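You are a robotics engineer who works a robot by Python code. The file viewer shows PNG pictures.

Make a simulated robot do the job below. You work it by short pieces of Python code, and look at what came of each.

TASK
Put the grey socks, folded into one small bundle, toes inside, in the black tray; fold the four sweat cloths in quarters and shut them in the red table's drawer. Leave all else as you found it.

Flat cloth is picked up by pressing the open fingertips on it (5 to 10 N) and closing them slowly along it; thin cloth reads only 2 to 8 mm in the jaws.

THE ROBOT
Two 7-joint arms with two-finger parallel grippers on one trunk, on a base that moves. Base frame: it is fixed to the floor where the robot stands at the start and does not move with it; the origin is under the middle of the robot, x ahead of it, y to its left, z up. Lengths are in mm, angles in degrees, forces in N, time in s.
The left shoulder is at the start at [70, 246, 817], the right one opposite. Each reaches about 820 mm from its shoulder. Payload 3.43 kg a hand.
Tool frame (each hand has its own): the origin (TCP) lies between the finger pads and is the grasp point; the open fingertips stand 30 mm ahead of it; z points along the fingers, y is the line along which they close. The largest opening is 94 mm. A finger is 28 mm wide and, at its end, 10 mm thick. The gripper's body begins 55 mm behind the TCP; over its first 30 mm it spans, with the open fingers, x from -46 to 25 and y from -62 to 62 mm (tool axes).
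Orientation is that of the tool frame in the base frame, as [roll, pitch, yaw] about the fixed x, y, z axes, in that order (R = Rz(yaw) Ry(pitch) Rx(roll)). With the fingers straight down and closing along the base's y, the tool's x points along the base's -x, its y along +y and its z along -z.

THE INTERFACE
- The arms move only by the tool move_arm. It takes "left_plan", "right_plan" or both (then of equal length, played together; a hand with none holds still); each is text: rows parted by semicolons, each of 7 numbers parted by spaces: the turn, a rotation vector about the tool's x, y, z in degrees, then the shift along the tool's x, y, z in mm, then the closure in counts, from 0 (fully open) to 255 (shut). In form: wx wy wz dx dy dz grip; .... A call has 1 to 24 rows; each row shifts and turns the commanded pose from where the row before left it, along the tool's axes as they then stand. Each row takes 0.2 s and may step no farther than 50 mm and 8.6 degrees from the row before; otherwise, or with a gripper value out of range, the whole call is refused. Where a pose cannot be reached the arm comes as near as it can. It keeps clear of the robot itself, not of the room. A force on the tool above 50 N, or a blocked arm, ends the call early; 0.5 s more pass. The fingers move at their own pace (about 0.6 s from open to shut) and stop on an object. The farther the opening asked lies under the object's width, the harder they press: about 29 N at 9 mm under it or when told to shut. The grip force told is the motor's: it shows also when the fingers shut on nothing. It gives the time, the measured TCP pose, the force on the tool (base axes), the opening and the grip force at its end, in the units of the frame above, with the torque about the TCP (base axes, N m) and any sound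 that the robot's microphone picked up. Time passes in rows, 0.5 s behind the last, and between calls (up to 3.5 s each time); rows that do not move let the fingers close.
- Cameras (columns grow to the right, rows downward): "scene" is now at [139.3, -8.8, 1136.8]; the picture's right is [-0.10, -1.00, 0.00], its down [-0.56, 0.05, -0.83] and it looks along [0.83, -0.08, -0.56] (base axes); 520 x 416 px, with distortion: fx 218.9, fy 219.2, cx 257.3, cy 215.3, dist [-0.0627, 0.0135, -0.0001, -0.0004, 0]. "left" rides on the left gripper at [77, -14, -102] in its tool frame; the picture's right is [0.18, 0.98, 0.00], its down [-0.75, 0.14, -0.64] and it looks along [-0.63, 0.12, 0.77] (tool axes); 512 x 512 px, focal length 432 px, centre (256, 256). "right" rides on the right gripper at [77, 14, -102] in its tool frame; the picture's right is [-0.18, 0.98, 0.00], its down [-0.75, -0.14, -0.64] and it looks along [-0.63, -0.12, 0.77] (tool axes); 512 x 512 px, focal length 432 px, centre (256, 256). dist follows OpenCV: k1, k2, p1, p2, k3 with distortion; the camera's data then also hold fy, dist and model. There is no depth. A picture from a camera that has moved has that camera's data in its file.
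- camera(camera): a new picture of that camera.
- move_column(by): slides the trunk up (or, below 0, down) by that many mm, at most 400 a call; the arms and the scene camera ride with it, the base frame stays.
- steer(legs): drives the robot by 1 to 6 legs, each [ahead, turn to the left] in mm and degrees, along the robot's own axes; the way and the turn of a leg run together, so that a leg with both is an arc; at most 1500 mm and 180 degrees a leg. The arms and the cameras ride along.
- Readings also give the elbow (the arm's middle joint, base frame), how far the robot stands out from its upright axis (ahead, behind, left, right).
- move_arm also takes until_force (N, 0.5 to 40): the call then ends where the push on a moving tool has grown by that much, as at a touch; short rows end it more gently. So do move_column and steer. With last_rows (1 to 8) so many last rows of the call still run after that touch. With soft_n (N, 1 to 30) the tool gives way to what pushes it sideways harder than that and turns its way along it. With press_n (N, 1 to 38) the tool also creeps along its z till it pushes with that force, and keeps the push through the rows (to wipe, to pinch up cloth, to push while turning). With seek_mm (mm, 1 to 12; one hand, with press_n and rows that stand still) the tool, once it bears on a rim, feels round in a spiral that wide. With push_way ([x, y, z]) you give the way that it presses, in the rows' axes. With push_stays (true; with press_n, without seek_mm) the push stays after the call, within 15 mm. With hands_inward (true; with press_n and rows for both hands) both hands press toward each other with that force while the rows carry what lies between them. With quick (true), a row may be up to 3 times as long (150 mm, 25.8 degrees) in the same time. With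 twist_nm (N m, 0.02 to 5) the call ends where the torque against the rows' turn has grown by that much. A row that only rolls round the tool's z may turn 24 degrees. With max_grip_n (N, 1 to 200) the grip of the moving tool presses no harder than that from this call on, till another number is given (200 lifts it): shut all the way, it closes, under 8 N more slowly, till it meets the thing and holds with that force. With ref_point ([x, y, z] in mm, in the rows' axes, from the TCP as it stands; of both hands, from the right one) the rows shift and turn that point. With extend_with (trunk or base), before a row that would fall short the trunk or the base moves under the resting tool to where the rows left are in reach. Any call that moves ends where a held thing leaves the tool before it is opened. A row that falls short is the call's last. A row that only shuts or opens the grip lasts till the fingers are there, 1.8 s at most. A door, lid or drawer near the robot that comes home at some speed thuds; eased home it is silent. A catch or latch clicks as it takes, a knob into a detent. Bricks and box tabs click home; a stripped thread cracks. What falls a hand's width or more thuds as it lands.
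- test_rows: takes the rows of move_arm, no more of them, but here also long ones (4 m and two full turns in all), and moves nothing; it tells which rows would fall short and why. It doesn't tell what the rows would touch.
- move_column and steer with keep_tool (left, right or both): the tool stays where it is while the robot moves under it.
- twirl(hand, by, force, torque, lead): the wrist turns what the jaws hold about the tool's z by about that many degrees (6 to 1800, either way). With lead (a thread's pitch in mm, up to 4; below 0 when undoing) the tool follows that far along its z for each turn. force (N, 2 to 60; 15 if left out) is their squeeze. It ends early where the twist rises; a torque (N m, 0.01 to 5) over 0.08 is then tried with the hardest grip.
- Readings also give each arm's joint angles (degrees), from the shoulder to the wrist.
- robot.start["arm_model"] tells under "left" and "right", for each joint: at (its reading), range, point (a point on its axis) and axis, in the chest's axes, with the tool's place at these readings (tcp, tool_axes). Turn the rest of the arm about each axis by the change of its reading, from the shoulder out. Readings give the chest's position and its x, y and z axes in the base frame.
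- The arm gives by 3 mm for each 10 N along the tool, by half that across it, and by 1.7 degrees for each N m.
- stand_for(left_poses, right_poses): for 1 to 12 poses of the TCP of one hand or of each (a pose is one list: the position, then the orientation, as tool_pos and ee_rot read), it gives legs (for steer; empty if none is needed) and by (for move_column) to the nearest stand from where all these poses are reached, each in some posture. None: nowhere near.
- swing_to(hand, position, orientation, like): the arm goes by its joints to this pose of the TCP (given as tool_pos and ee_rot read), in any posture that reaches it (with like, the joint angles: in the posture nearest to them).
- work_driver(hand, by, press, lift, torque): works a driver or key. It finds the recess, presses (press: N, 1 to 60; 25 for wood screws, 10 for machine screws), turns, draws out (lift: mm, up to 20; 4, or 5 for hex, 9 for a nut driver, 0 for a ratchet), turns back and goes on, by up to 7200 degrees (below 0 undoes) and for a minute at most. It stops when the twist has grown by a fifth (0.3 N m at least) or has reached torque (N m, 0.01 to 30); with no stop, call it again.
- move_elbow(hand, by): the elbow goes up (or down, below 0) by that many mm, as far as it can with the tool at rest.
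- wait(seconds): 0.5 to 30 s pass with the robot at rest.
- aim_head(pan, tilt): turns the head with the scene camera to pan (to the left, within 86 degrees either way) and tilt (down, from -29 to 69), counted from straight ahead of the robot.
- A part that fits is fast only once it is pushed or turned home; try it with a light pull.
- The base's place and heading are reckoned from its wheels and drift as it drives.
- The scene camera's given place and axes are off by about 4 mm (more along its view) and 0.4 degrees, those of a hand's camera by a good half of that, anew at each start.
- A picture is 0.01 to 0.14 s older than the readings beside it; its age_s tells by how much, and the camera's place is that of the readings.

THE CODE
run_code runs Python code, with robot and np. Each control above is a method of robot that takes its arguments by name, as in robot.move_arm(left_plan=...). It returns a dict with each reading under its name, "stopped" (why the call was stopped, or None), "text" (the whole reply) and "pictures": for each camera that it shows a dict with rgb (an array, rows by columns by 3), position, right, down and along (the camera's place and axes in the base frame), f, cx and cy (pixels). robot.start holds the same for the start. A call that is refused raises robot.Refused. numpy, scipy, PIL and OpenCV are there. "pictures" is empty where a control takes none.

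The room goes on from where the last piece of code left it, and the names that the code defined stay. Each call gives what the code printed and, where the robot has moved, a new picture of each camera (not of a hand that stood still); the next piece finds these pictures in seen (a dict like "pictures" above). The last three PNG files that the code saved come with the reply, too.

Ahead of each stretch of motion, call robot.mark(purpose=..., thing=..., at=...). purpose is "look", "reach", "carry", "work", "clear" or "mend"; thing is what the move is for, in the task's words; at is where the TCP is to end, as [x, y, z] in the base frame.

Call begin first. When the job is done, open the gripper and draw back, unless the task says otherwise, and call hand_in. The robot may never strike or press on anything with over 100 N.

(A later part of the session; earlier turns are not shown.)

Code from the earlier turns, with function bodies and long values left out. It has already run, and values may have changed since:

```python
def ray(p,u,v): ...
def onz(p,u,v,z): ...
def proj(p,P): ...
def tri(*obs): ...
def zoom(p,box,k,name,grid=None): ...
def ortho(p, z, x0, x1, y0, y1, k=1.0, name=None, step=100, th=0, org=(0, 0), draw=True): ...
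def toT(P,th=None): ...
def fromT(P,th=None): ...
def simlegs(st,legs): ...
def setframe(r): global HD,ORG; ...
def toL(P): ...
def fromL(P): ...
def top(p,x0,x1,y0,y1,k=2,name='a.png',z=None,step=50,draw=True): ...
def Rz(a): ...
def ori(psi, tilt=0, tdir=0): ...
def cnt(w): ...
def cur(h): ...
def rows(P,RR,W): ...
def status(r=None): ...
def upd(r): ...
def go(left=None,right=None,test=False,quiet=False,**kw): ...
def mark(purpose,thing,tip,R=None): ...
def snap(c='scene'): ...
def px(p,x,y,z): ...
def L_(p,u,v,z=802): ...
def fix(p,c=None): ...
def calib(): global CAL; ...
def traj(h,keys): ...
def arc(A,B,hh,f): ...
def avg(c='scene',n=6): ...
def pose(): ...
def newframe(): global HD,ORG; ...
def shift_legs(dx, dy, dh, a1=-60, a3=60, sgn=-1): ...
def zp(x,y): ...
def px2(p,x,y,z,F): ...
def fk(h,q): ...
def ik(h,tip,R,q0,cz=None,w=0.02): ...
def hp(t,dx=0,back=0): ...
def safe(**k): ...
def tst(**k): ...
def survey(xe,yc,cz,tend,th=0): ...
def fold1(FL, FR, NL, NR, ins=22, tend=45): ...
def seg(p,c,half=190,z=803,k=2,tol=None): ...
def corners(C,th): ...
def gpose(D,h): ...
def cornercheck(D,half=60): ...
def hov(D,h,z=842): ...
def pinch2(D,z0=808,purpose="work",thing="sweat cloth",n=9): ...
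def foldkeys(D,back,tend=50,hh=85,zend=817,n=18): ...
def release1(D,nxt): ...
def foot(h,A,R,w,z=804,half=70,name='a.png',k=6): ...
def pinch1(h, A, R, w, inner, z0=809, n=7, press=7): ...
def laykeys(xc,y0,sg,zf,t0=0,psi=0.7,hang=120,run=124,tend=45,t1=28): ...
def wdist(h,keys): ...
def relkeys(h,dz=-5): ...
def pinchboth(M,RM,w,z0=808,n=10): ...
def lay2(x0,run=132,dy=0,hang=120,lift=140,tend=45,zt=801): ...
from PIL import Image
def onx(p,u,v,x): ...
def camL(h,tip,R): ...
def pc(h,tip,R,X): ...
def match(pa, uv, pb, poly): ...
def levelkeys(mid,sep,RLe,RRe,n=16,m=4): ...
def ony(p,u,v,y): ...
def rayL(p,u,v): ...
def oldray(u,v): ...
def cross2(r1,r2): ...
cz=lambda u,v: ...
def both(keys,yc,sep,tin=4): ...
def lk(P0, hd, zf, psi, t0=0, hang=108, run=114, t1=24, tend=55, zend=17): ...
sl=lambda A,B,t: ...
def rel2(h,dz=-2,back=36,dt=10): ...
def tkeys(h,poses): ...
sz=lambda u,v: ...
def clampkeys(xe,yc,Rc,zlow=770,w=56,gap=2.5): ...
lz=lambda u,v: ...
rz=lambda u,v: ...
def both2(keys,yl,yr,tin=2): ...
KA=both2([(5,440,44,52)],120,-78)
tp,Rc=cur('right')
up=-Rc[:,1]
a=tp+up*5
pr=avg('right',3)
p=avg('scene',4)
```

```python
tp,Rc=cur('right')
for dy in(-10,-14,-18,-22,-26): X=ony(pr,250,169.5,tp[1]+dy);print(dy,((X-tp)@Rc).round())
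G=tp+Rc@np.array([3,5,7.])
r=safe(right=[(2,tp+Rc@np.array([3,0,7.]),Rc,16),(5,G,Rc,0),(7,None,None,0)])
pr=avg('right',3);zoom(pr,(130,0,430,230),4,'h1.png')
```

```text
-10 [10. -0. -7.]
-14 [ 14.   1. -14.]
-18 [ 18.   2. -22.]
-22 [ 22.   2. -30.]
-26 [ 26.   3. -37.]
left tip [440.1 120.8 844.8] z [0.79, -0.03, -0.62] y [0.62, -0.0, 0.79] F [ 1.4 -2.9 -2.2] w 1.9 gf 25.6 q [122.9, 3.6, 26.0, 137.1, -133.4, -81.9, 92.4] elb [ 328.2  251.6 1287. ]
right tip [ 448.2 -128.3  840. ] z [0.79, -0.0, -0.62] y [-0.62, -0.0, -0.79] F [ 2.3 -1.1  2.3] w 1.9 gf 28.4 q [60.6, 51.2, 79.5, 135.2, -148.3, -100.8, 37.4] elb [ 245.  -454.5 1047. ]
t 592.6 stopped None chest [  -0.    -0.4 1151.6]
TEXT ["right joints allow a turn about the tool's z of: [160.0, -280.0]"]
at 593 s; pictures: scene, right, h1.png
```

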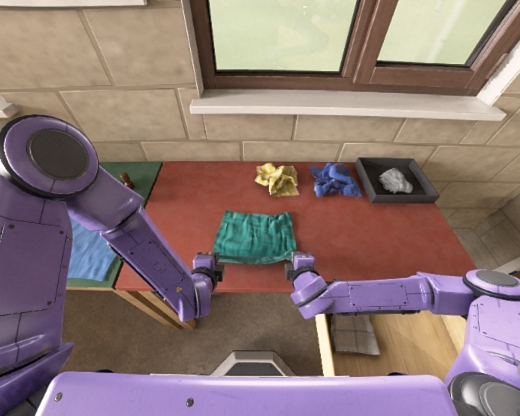

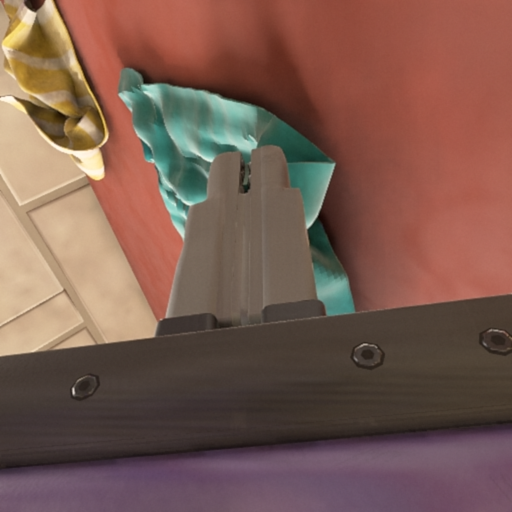

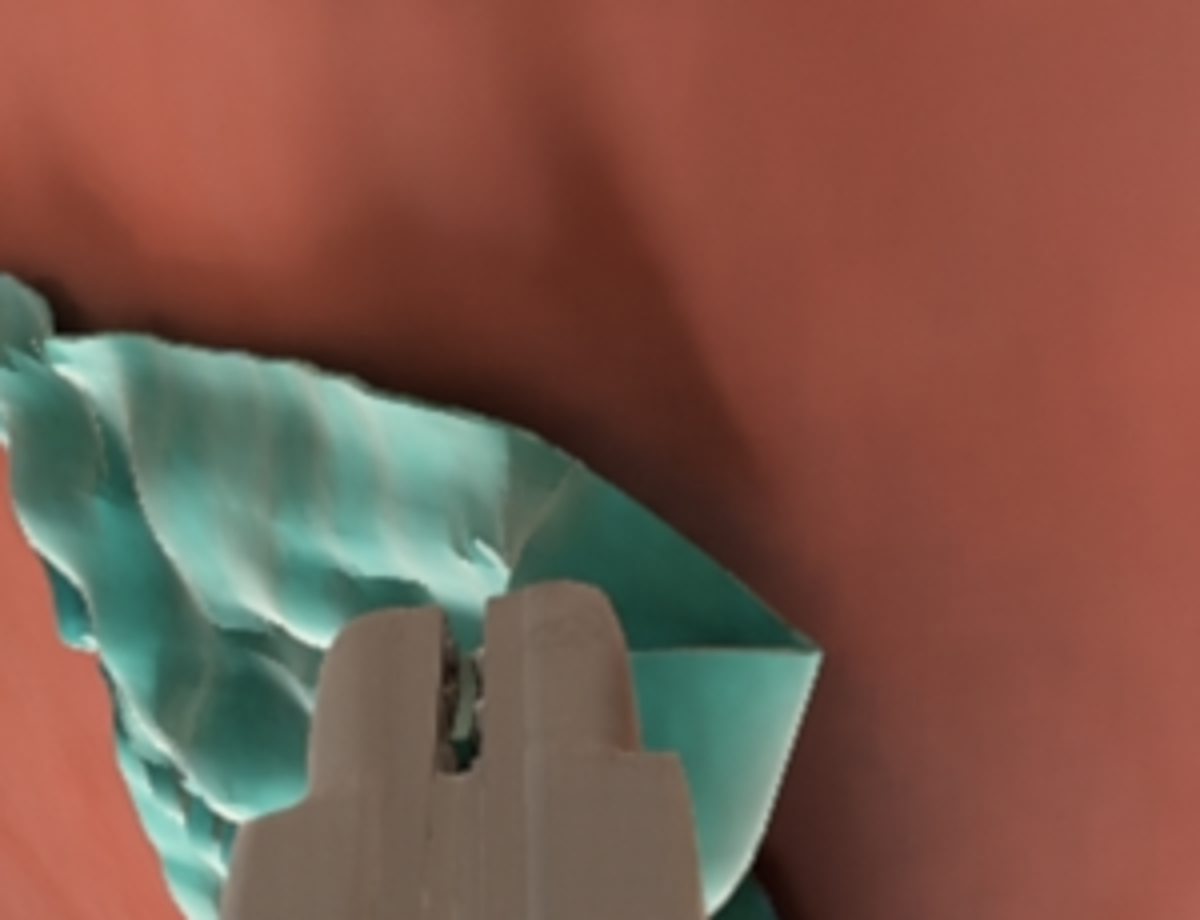

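```python
KA=both([(5,458,125,36),(10,480,225,18),(14,480,295,4),(16,470,305,0)],-8,250,tin=3)
mark('work','sweat cloth (teal), first fold',KA['right'][-1][1],KA['right'][-1][2])
r=safe(**KA)
p=avg('scene',4);zoom(p,(170,110,370,290),5,'z1.png')
```

```text
left tip [ 469.8  117.  1106.6] z [0.0, -0.06, -1.0] y [1.0, 0.0, 0.0] F [ 0.7 -0.3 -0.7] w 1.9 gf 26.4 q [153.3, 22.6, 40.5, 99.0, -6.9, -87.4, -22.7] elb [ 214.2  339.4 1386. ]
right tip [ 468.9 -134.4 1107. ] z [0.0, 0.06, -1.0] y [-1.0, -0.0, -0.0] F [ 0.4 -0.2 -0.6] w 1.9 gf 29.6 q [107.9, 41.4, 97.2, 100.4, -25.0, -129.2, 18.9] elb [ 293.6 -416.4 1227. ]
t 596.4 stopped None chest [   0.2   -0.4 1150.4]
TEXT ["left joints allow a turn about the tool's z of: [220.0, -230.0]", "right joints allow a turn about the tool's z of: [230.0, -220.0]"]
at 597 s; pictures: scene, right, left, z1.png
```

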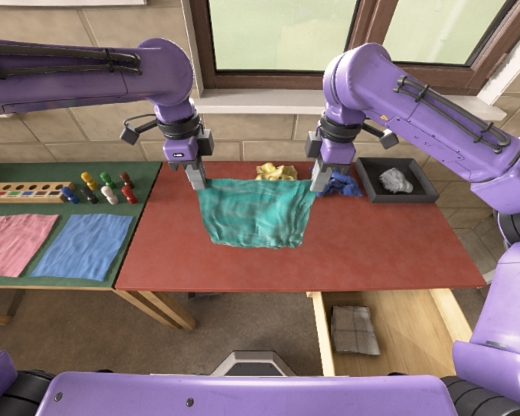

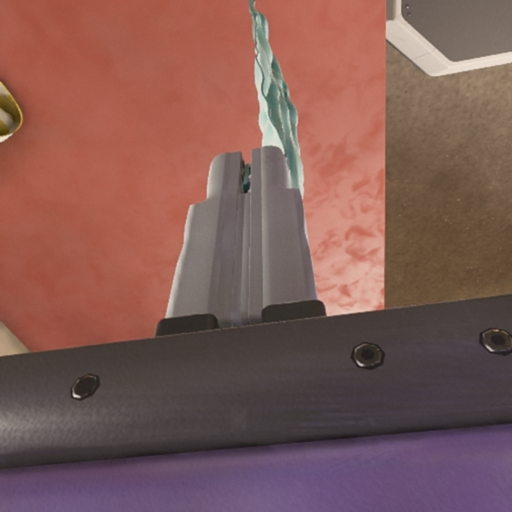

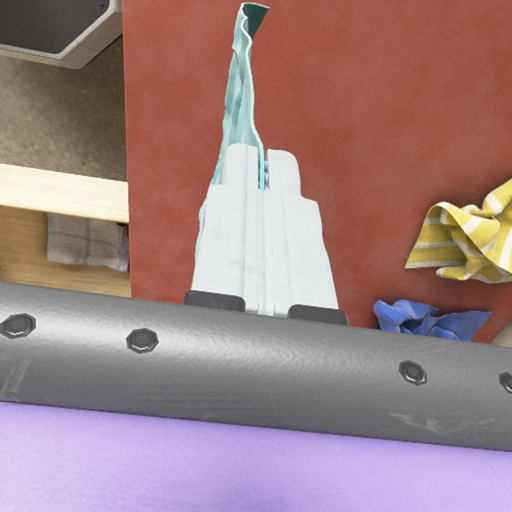

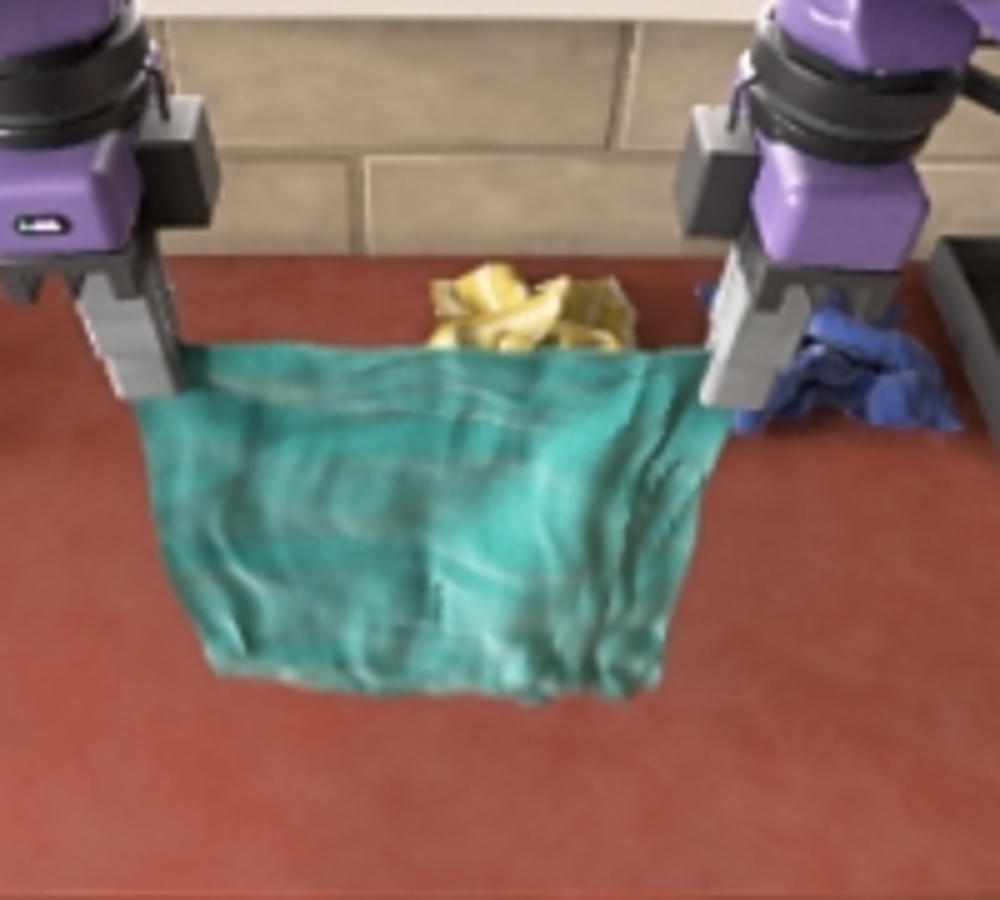

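```python
KA=both([(5,412,274,0),(7,408,256,0),(11,468,238,0),(13,505,216,0),(17,552,170,0),(21,590,126,0)],-55,250,tin=3)
for h,s in(('left',1),('right',-1)):
    k=KA[h][0];KA[h][0]=(k[0],(k[1][0],-50+s*125,k[1][2]),k[2],0)
r=safe(quiet=True,**KA)
p=avg('scene',6);top(p,380,700,-280,140,2.4,'t1.png',z=803,step=20)
```

```text
at 604 s; pictures: scene, right, left, t1.png
```

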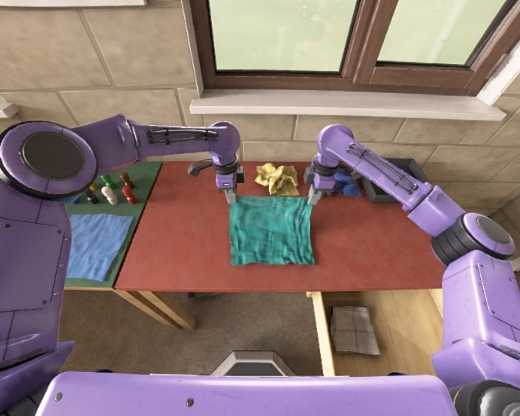

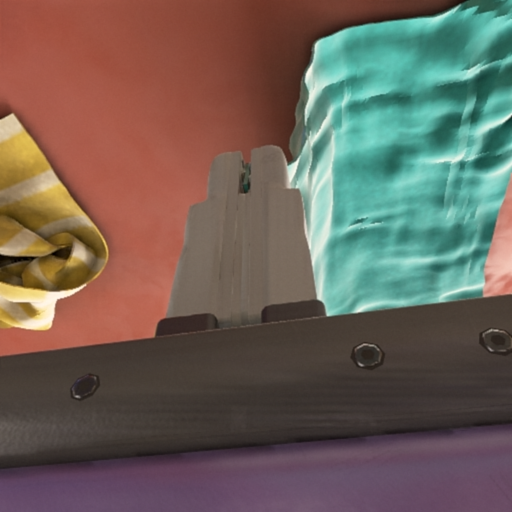

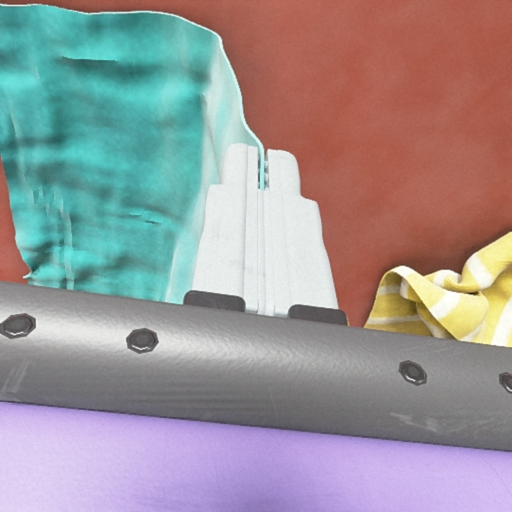

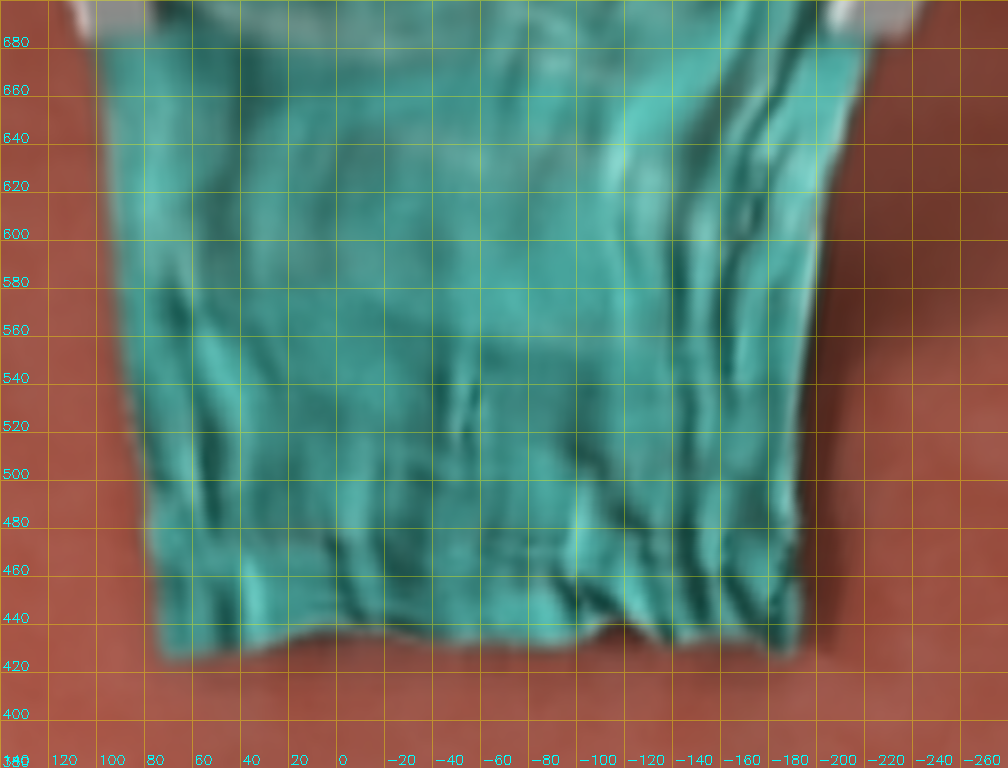

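```python
def foldB(xe,yc,sep,y0=None):
    d=xe-417
    KB=both([(3,556+d,122,0),(6,523+d,115,9),(9,493+d,98,20),(12,471+d,72,31),(15,460+d,42,41),(18,457+d,14,47)],yc,sep,tin=2)
    return KB
KB=foldB(430,-58,250)
mark('work','sweat cloth (teal), first fold',KB['right'][-1][1],KB['right'][-1][2])
r=safe(quiet=True,**KB)
kl,el=rel2('left');kr,er=rel2('right')
KL=kl+[(11,el+[5,20,45],ori(-90,24,-15),30),(22,(470,200,900),ori(-90,10,-90),48)]
KR=kr+[(10,er+[6,0,40],ori(82,27,0),34),(17,(474,-110,875),ori(41,12,0),70),(24,(494,-58,850),ori(0),88)]
mark('clear','sweat cloth (teal)',(494,-58,850),ori(0))
r=safe(left=KL,right=KR)
p=avg('scene',6);top(p,380,700,-280,140,2.4,'t1.png',z=805,step=20)
```

```text
left tip [470.6 200.8 899.8] z [0.0, -0.18, -0.98] y [1.0, -0.0, 0.0] F [ 0.2  0.  -1. ] w 46.4 gf 0.1 q [135.2, 39.7, 28.7, 111.6, -39.3, -56.1, -36.3] elb [ 251.5  420.  1298. ]
right tip [495.  -58.8 850.4] z [0.0, -0.0, -1.0] y [0.01, 1.0, 0.0] F [ 0.1 -0.8 -0.3] w 88.0 gf 0.1 q [74.6, 27.2, 95.5, 93.7, -69.1, -108.3, 101.1] elb [ 332.1 -352.9 1082. ]
t 614.0 stopped None chest [   0.1   -0.2 1151.2]
TEXT ["left joints allow a turn about the tool's z of: [150.0, -280.0]", "right joints allow a turn about the tool's z of: [130.0, -280.0]"]
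at 614 s; pictures: scene, right, left, t1.png
```

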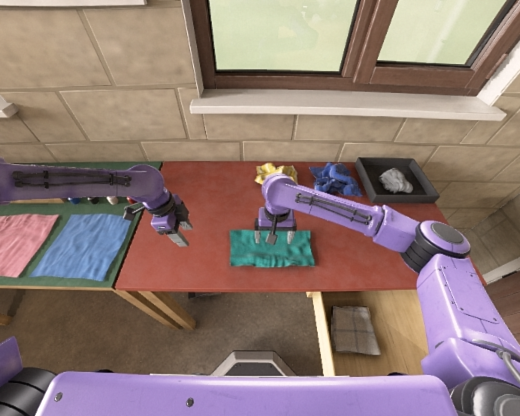

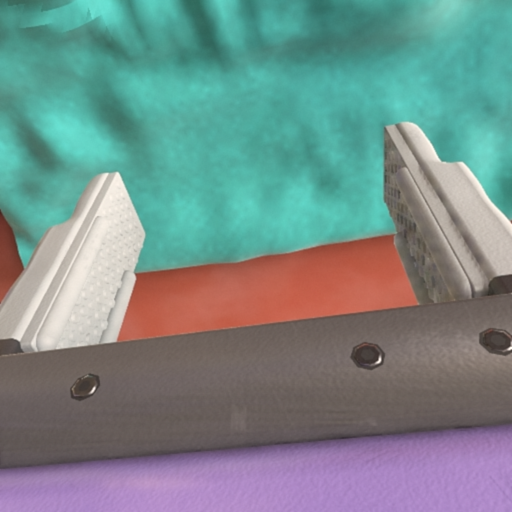

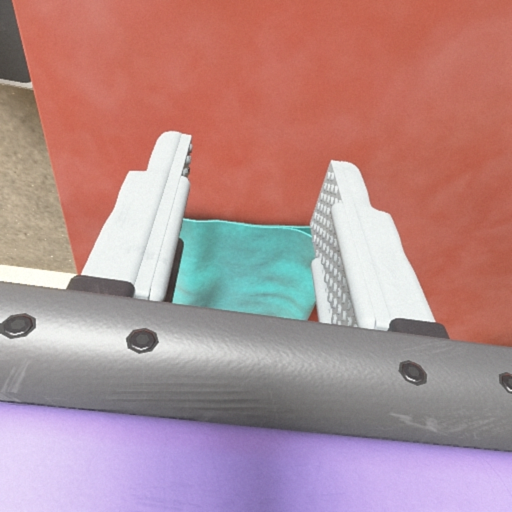

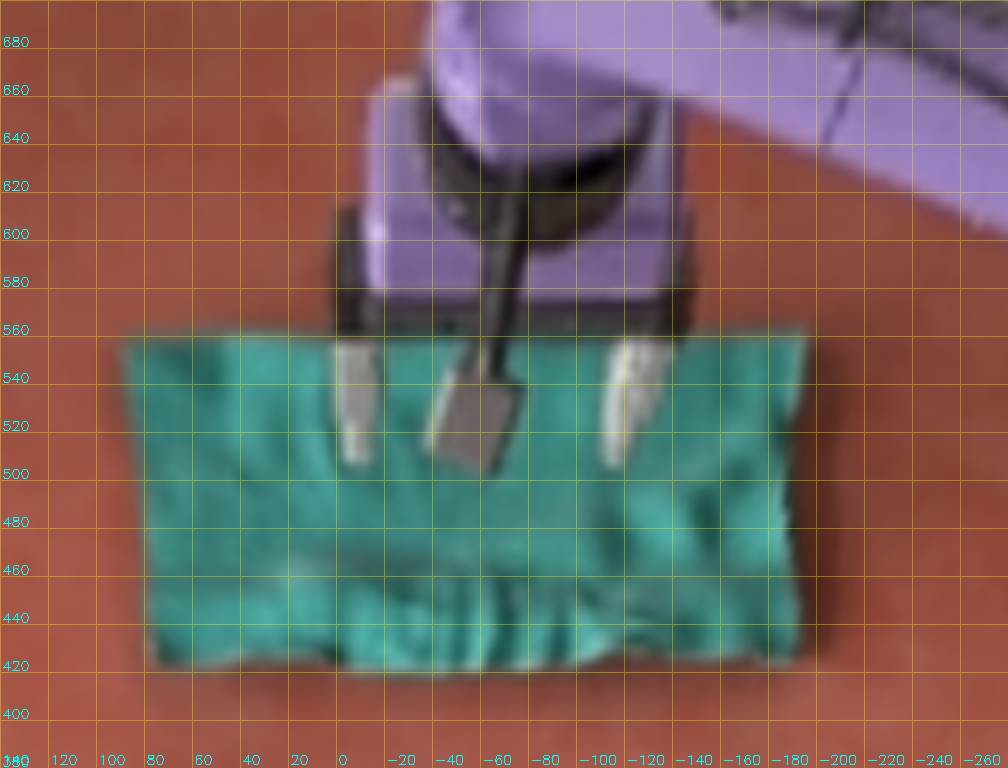

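```python
def slide_to_edge(c,xf,psi0=0,yc=-440):
    go(quiet=True,right=[(4,(c[0],c[1],809),ori(psi0),88)])
    p_,_=cur('right');z=p_[2];y0=p_[1];f=lambda t:y0+(yc-y0)*t
    return go(press_n=4,quiet=True,right=[(3,p_,None,88),(6,(c[0]+14,f(.12),z),ori(psi0+6),88),(12,(518,f(.47),z),ori(45),88),(18,(510,f(.85),z),ori(84),88),(21,(496,f(.975),z),ori(90.7),88),(24,(xf,yc,z),ori(90.7),88)])
mark('work','sweat cloth (teal), slide to the table edge',(480,-440,804),ori(90.7))
r=slide_to_edge((492,-57),480)
p=avg('scene',6);top(p,280,640,-580,-300,3,'t1.png',z=803,step=20)
```

```text
at 621 s; pictures: scene, right, t1.png
```

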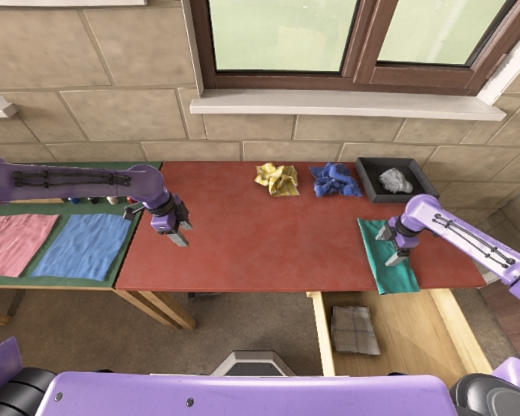

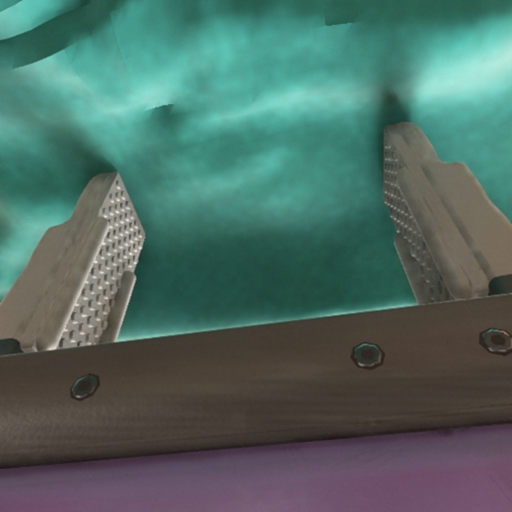

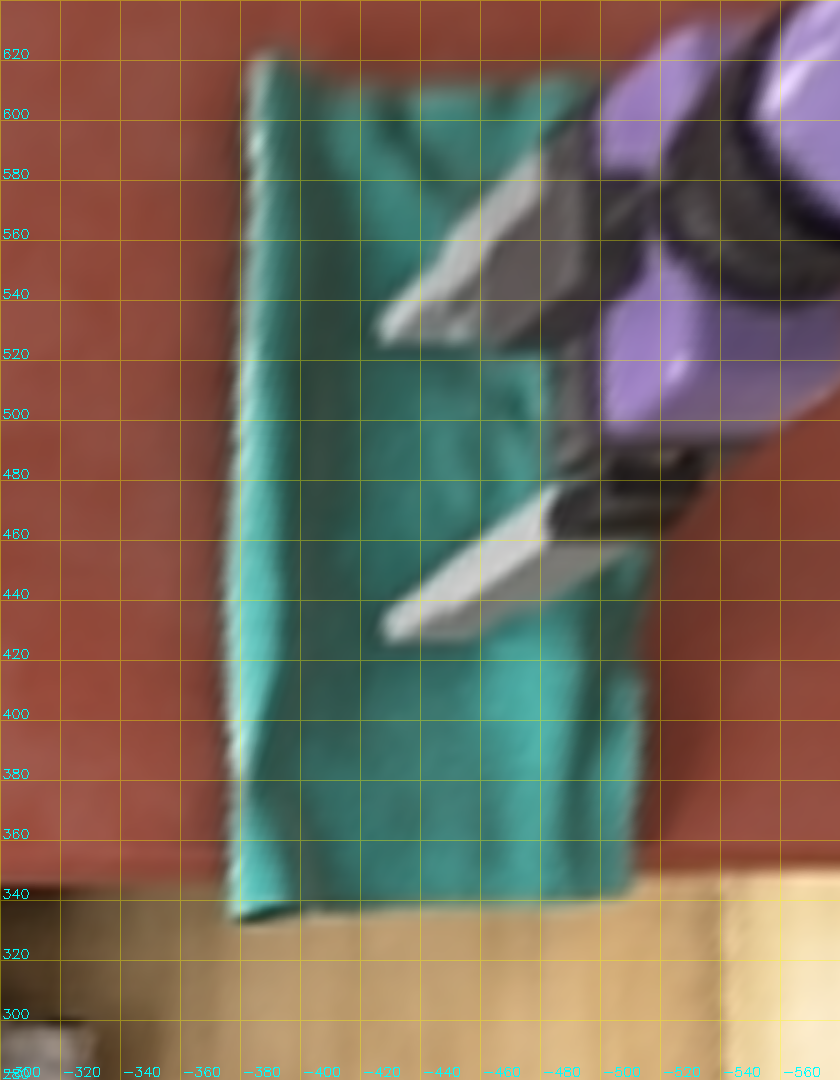

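```python
Rc=ori(90.7,68,0.7)
mark('reach','sweat cloth (teal), its end',(355,-446,802),Rc)
p_,R_=cur('right')
r=safe(right=[(3,p_+[-5,0,35],R_,80),(9,(378,-446,862),ori(90.7,38,.7),48),(13,(322,-446,835),Rc,40),(16,(326,-446,806),Rc,40)])
pr=avg('right',3);Image.fromarray(pr['rgb'][:340]).resize((1280,850),Image.BICUBIC).save('h1.png')
p=avg('scene',6);zoom(p,(360,260,450,330),10,'z1.png')
```

```text
left tip [470.3 200.5 900. ] z [0.0, -0.18, -0.98] y [1.0, -0.0, 0.0] F [0.6 0.4 0. ] w 46.4 gf 0.1 q [135.3, 39.7, 28.7, 111.6, -39.3, -56.1, -36.3] elb [ 251.5  420.  1298. ]
right tip [ 325.1 -446.   804.7] z [0.93, 0.01, -0.38] y [-0.38, -0.01, -0.93] F [ 1.4 -1.1  1.8] w 40.2 gf 0.1 q [96.2, 139.5, 32.2, 126.7, -122.7, 16.9, -106.8] elb [-135.7 -446.3 1104. ]
t 624.5 stopped None chest [  -0.    -0.4 1151.2]
TEXT ["right joints allow a turn about the tool's z of: [300.0, -90.0]"]
at 625 s; pictures: scene, right, h1.png, z1.png
```

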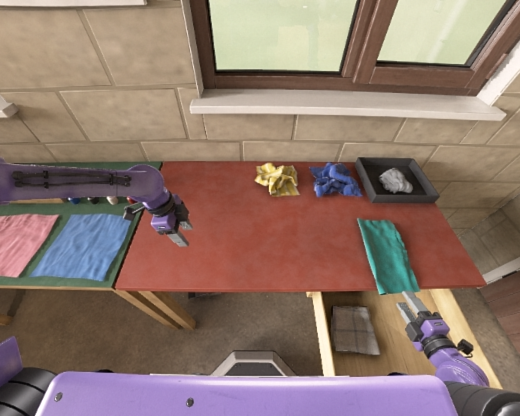

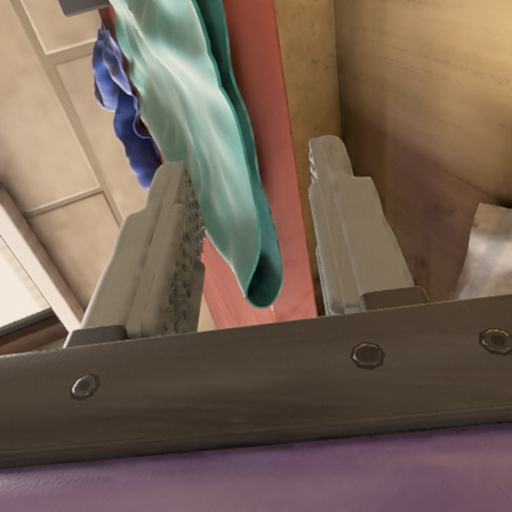

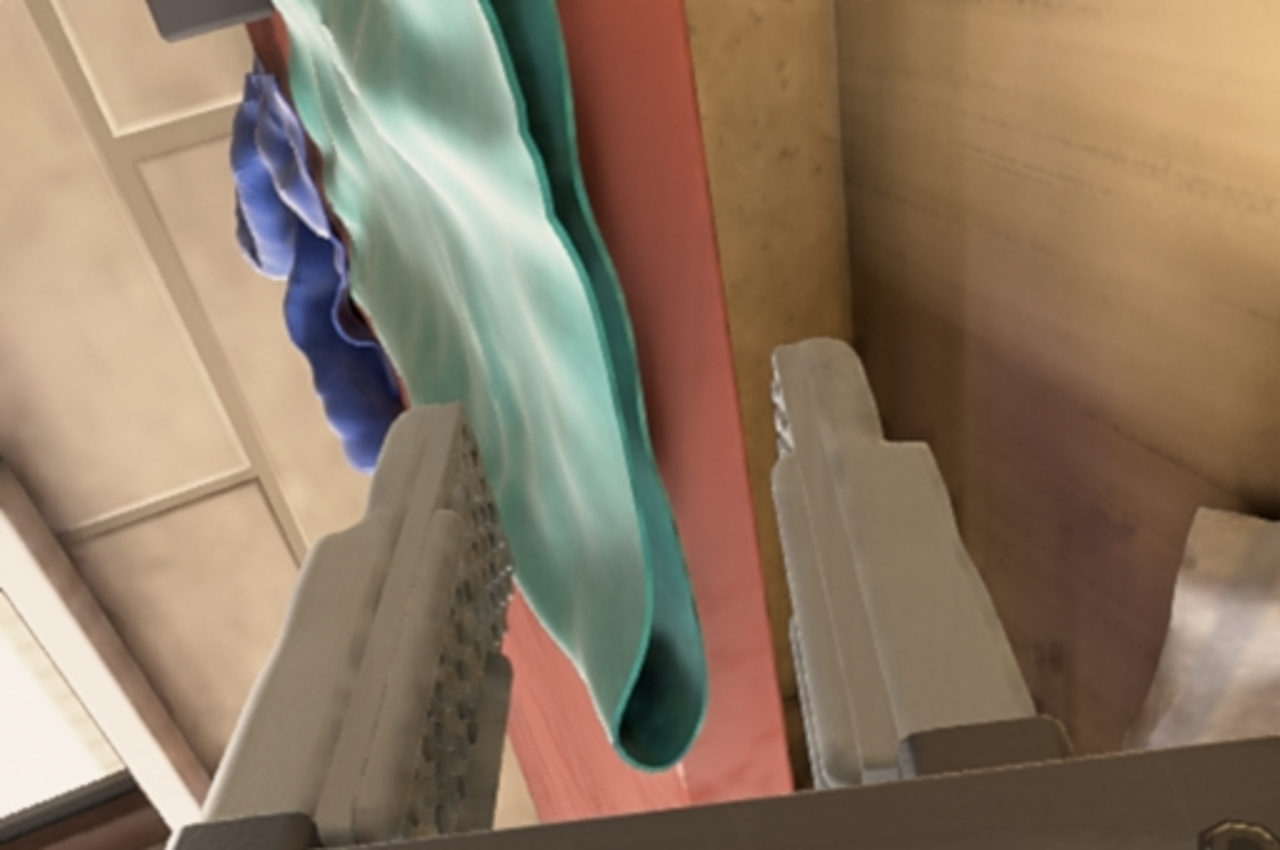

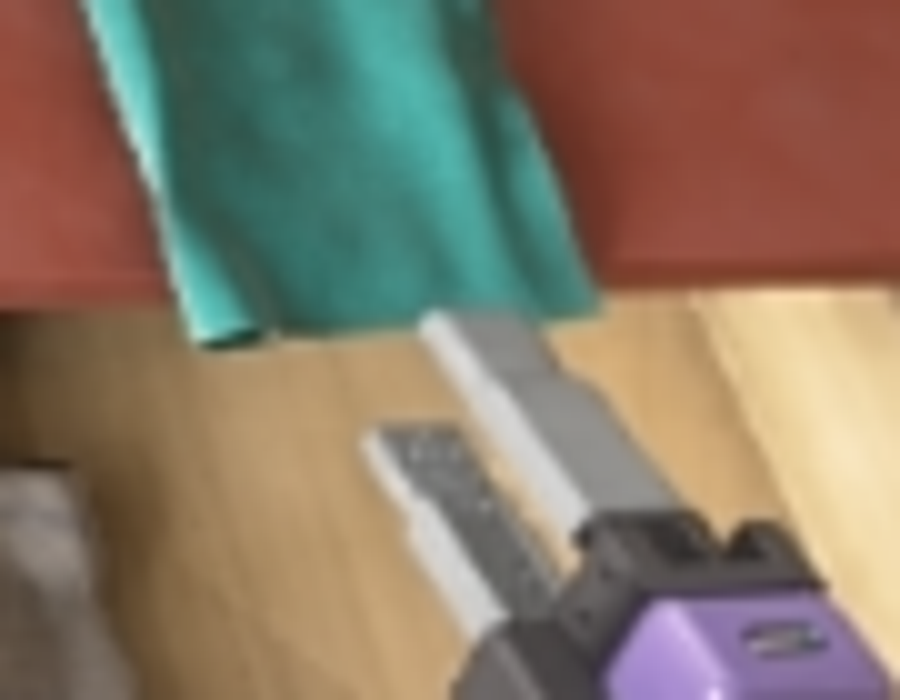

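```python
yv=Rc[:,1]*-np.sign(Rc[2,1]);yc=-446
c=lambda x,z,w_:np.array([x,yc,z])-yv*w_/2
K=[(4,c(355,788,32),Rc,32),(6,c(355,796,20),Rc,20),(7,c(355,799,4),Rc,0),(10,None,None,0),(14,c(329,800,4),Rc,0)]
r=safe(right=K)
pr=avg('right',2);Image.fromarray(pr['rgb'][:340]).resize((1280,850),Image.BICUBIC).save('h1.png')
```

```text
left tip [470.4 200.5 900. ] z [0.0, -0.18, -0.98] y [1.0, -0.0, 0.0] F [ 0.6  0.8 -0.1] w 46.4 gf 0.0 q [135.3, 39.7, 28.7, 111.6, -39.3, -56.1, -36.3] elb [ 251.5  420.  1298. ]
right tip [ 330.1 -445.6  802. ] z [0.93, 0.01, -0.37] y [-0.37, -0.0, -0.93] F [ 2.8 -1.5  1.6] w 2.7 gf 29.6 q [93.8, 134.2, 31.9, 125.9, -113.6, 22.2, -115.7] elb [-118.9 -464.4 1113. ]
t 627.8 stopped None chest [  -0.    -0.3 1151. ]
TEXT ["right joints allow a turn about the tool's z of: [300.0, -90.0]"]
at 628 s; pictures: scene, right, h1.png
```

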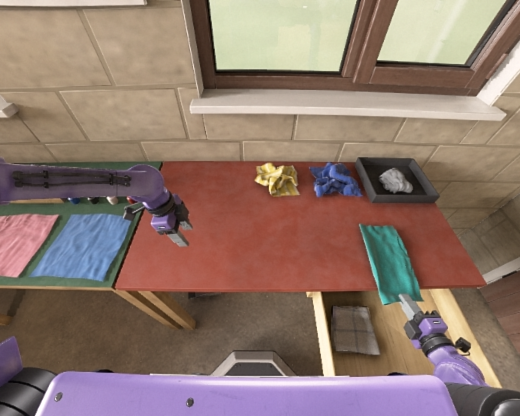

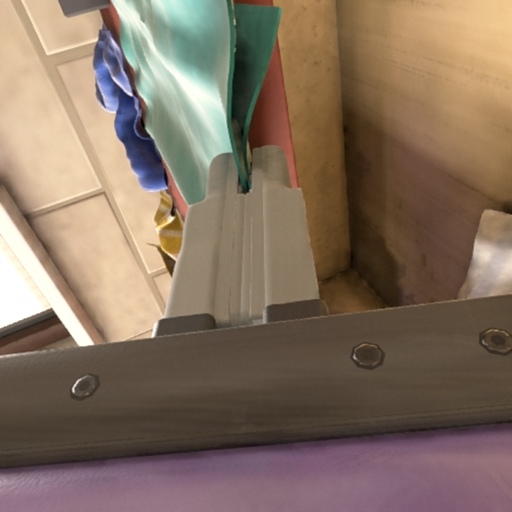

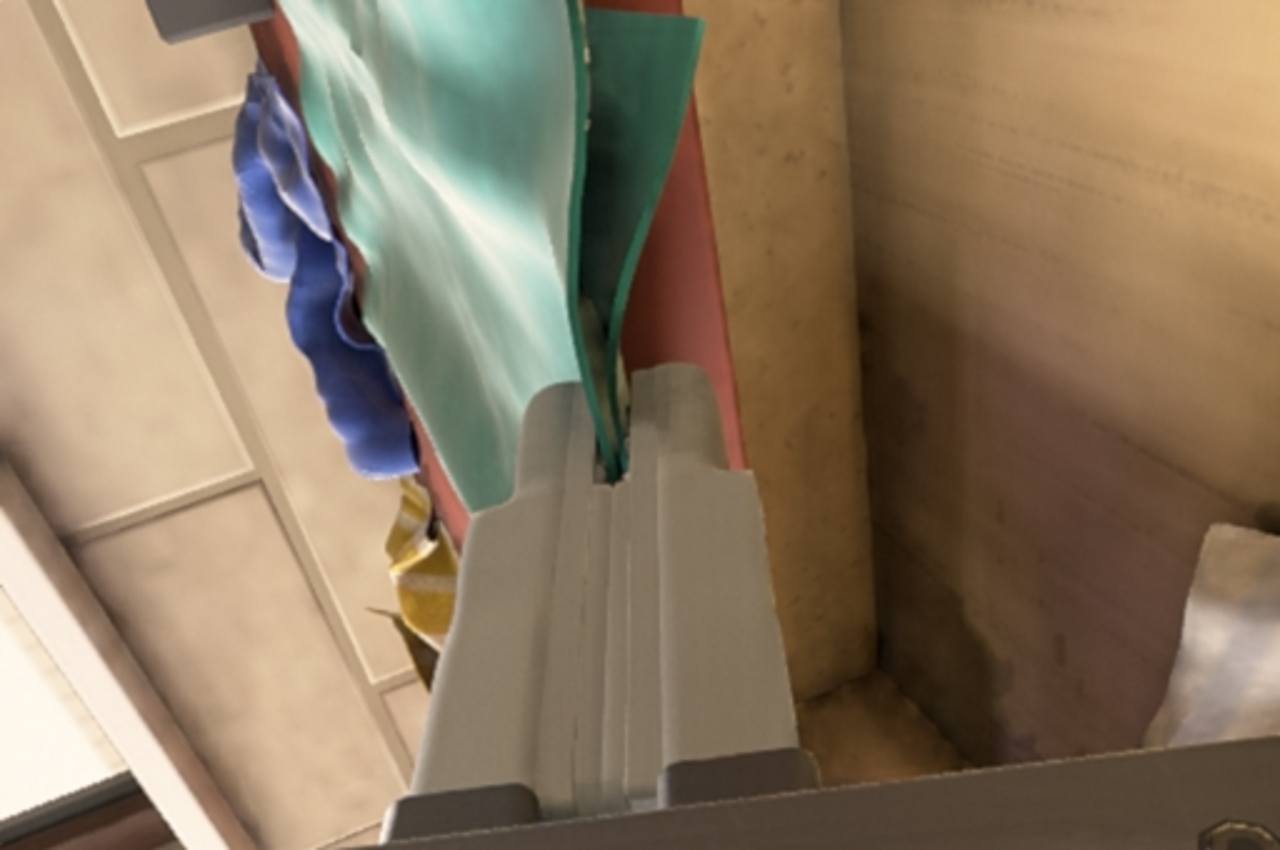

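```python
mark('carry','sweat cloth (teal)',(264,-432,985),ori(0.7,10,90.7))
K=[(2,(332,-446,820),Rc,0),(9,(368,-446,925),ori(90.7,30,0.7),0)]
r=safe(right=K)
pr=avg('right',2);Image.fromarray(pr['rgb'][:340]).resize((1280,850),Image.BICUBIC).save('h1.png')
p=avg('scene',6);zoom(p,(350,210,480,320),8,'z1.png')
```

```text
left tip [470.3 200.5 900. ] z [0.0, -0.18, -0.98] y [1.0, -0.0, 0.0] F [ 0.3  0.2 -0.2] w 46.4 gf 0.0 q [135.4, 39.7, 28.7, 111.6, -39.2, -56.2, -36.3] elb [ 251.5  420.  1297. ]
right tip [ 367.4 -446.8  924.2] z [0.5, 0.01, -0.87] y [-0.87, -0.0, -0.5] F [ 1.1 -0.6  0.3] w 2.7 gf 29.0 q [83.9, 124.8, 86.8, 138.8, -85.4, -62.1, -56.1] elb [ -69.8 -501.7 1163. ]
t 630.6 stopped None chest [  -0.1   -0.4 1150.2]
TEXT ["right joints allow a turn about the tool's z of: [230.0, -110.0]"]
at 631 s; pictures: scene, right, h1.png, z1.png
```

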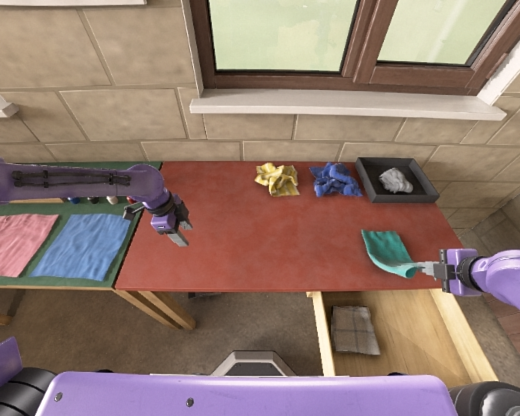

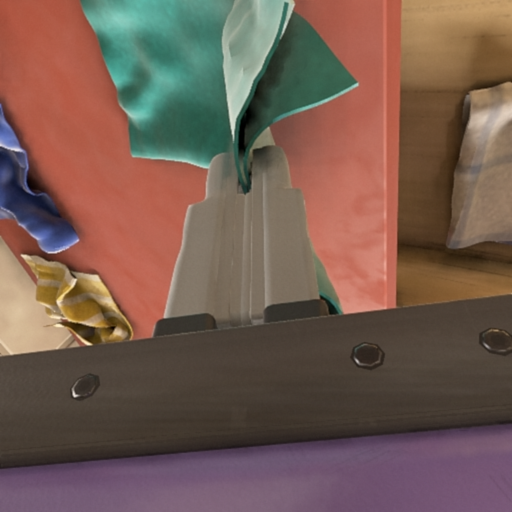

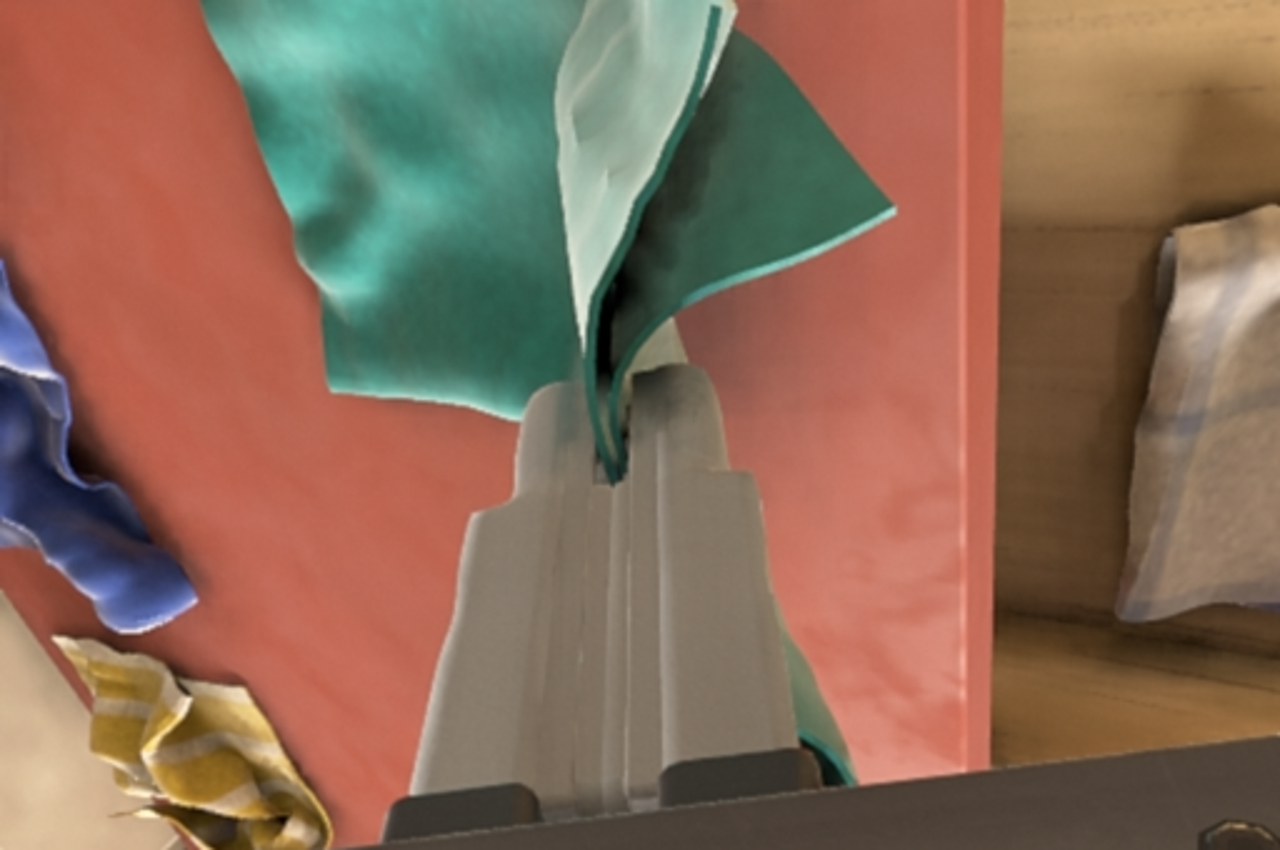

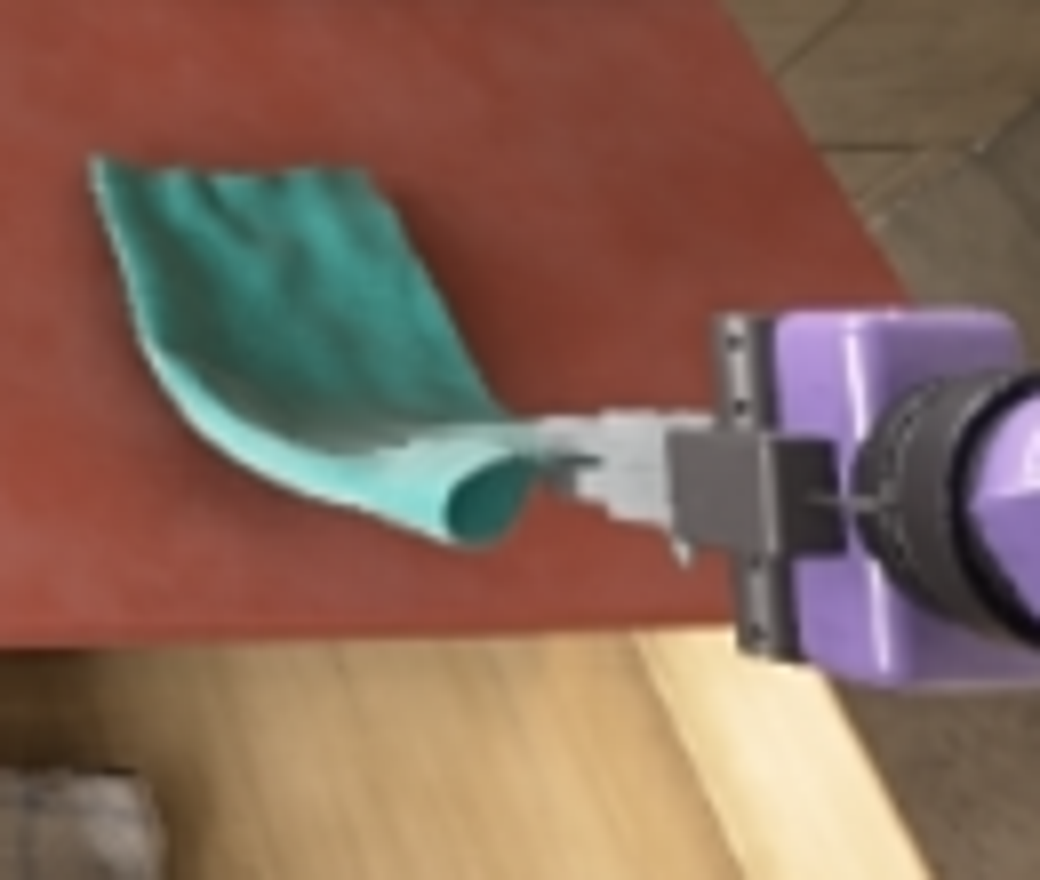

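```python
mark('carry','sweat cloth (teal)',(240,-432,975),ori(180.7,10,90.7))
K=[(6,(372,-446,1040),ori(95,8,10),0),(11,(310,-442,1045),ori(125,6,60),0),(20,(240,-432,975),ori(180.7,10,90.7),0),(22,None,None,0)]
print(wdist('right',K))
r=safe(right=K)
```

```text
[278. 286. 297. 311. 327. 344. 357. 358. 354. 347. 339. 334. 328. 320.
 311. 303. 295. 289. 285. 284. 285. 285. 285.]
left tip [470.4 200.5 899.9] z [0.0, -0.18, -0.98] y [1.0, -0.0, 0.0] F [ 0.8  0.7 -0.2] w 46.4 gf 0.0 q [135.2, 39.7, 28.7, 111.6, -39.3, -56.0, -36.3] elb [ 251.5  420.  1298. ]
right tip [ 240.2 -432.1  975.2] z [-0.0, 0.17, -0.98] y [0.01, -0.98, -0.17] F [ 0.4 -0.5 -0.5] w 2.7 gf 28.9 q [101.7, 129.0, 91.0, 137.5, -33.1, -125.8, -125.8] elb [ -86.2 -490.6 1120. ]
t 635.3 stopped None chest [  -0.    -0.4 1151.5]
TEXT ["right joints allow a turn about the tool's z of: [340.0, -70.0]"]
at 635 s; pictures: scene, right
```

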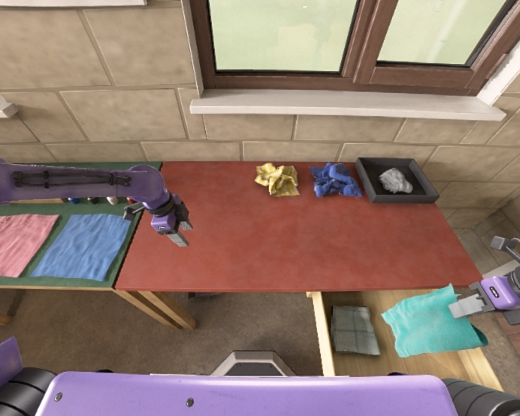

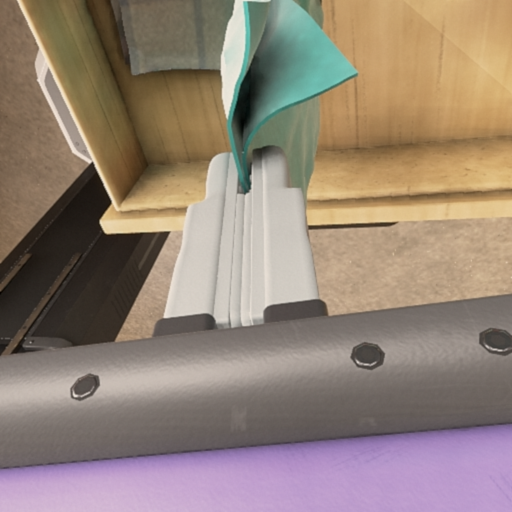

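```python
p=avg('scene',8);zoom(p,(320,260,510,400),6,'z1.png')
pr=avg('right',2);Image.fromarray(pr['rgb'][:340]).resize((1280,850),Image.BICUBIC).save('h1.png')
```

```text
at 636 s; pictures: z1.png, h1.png
```

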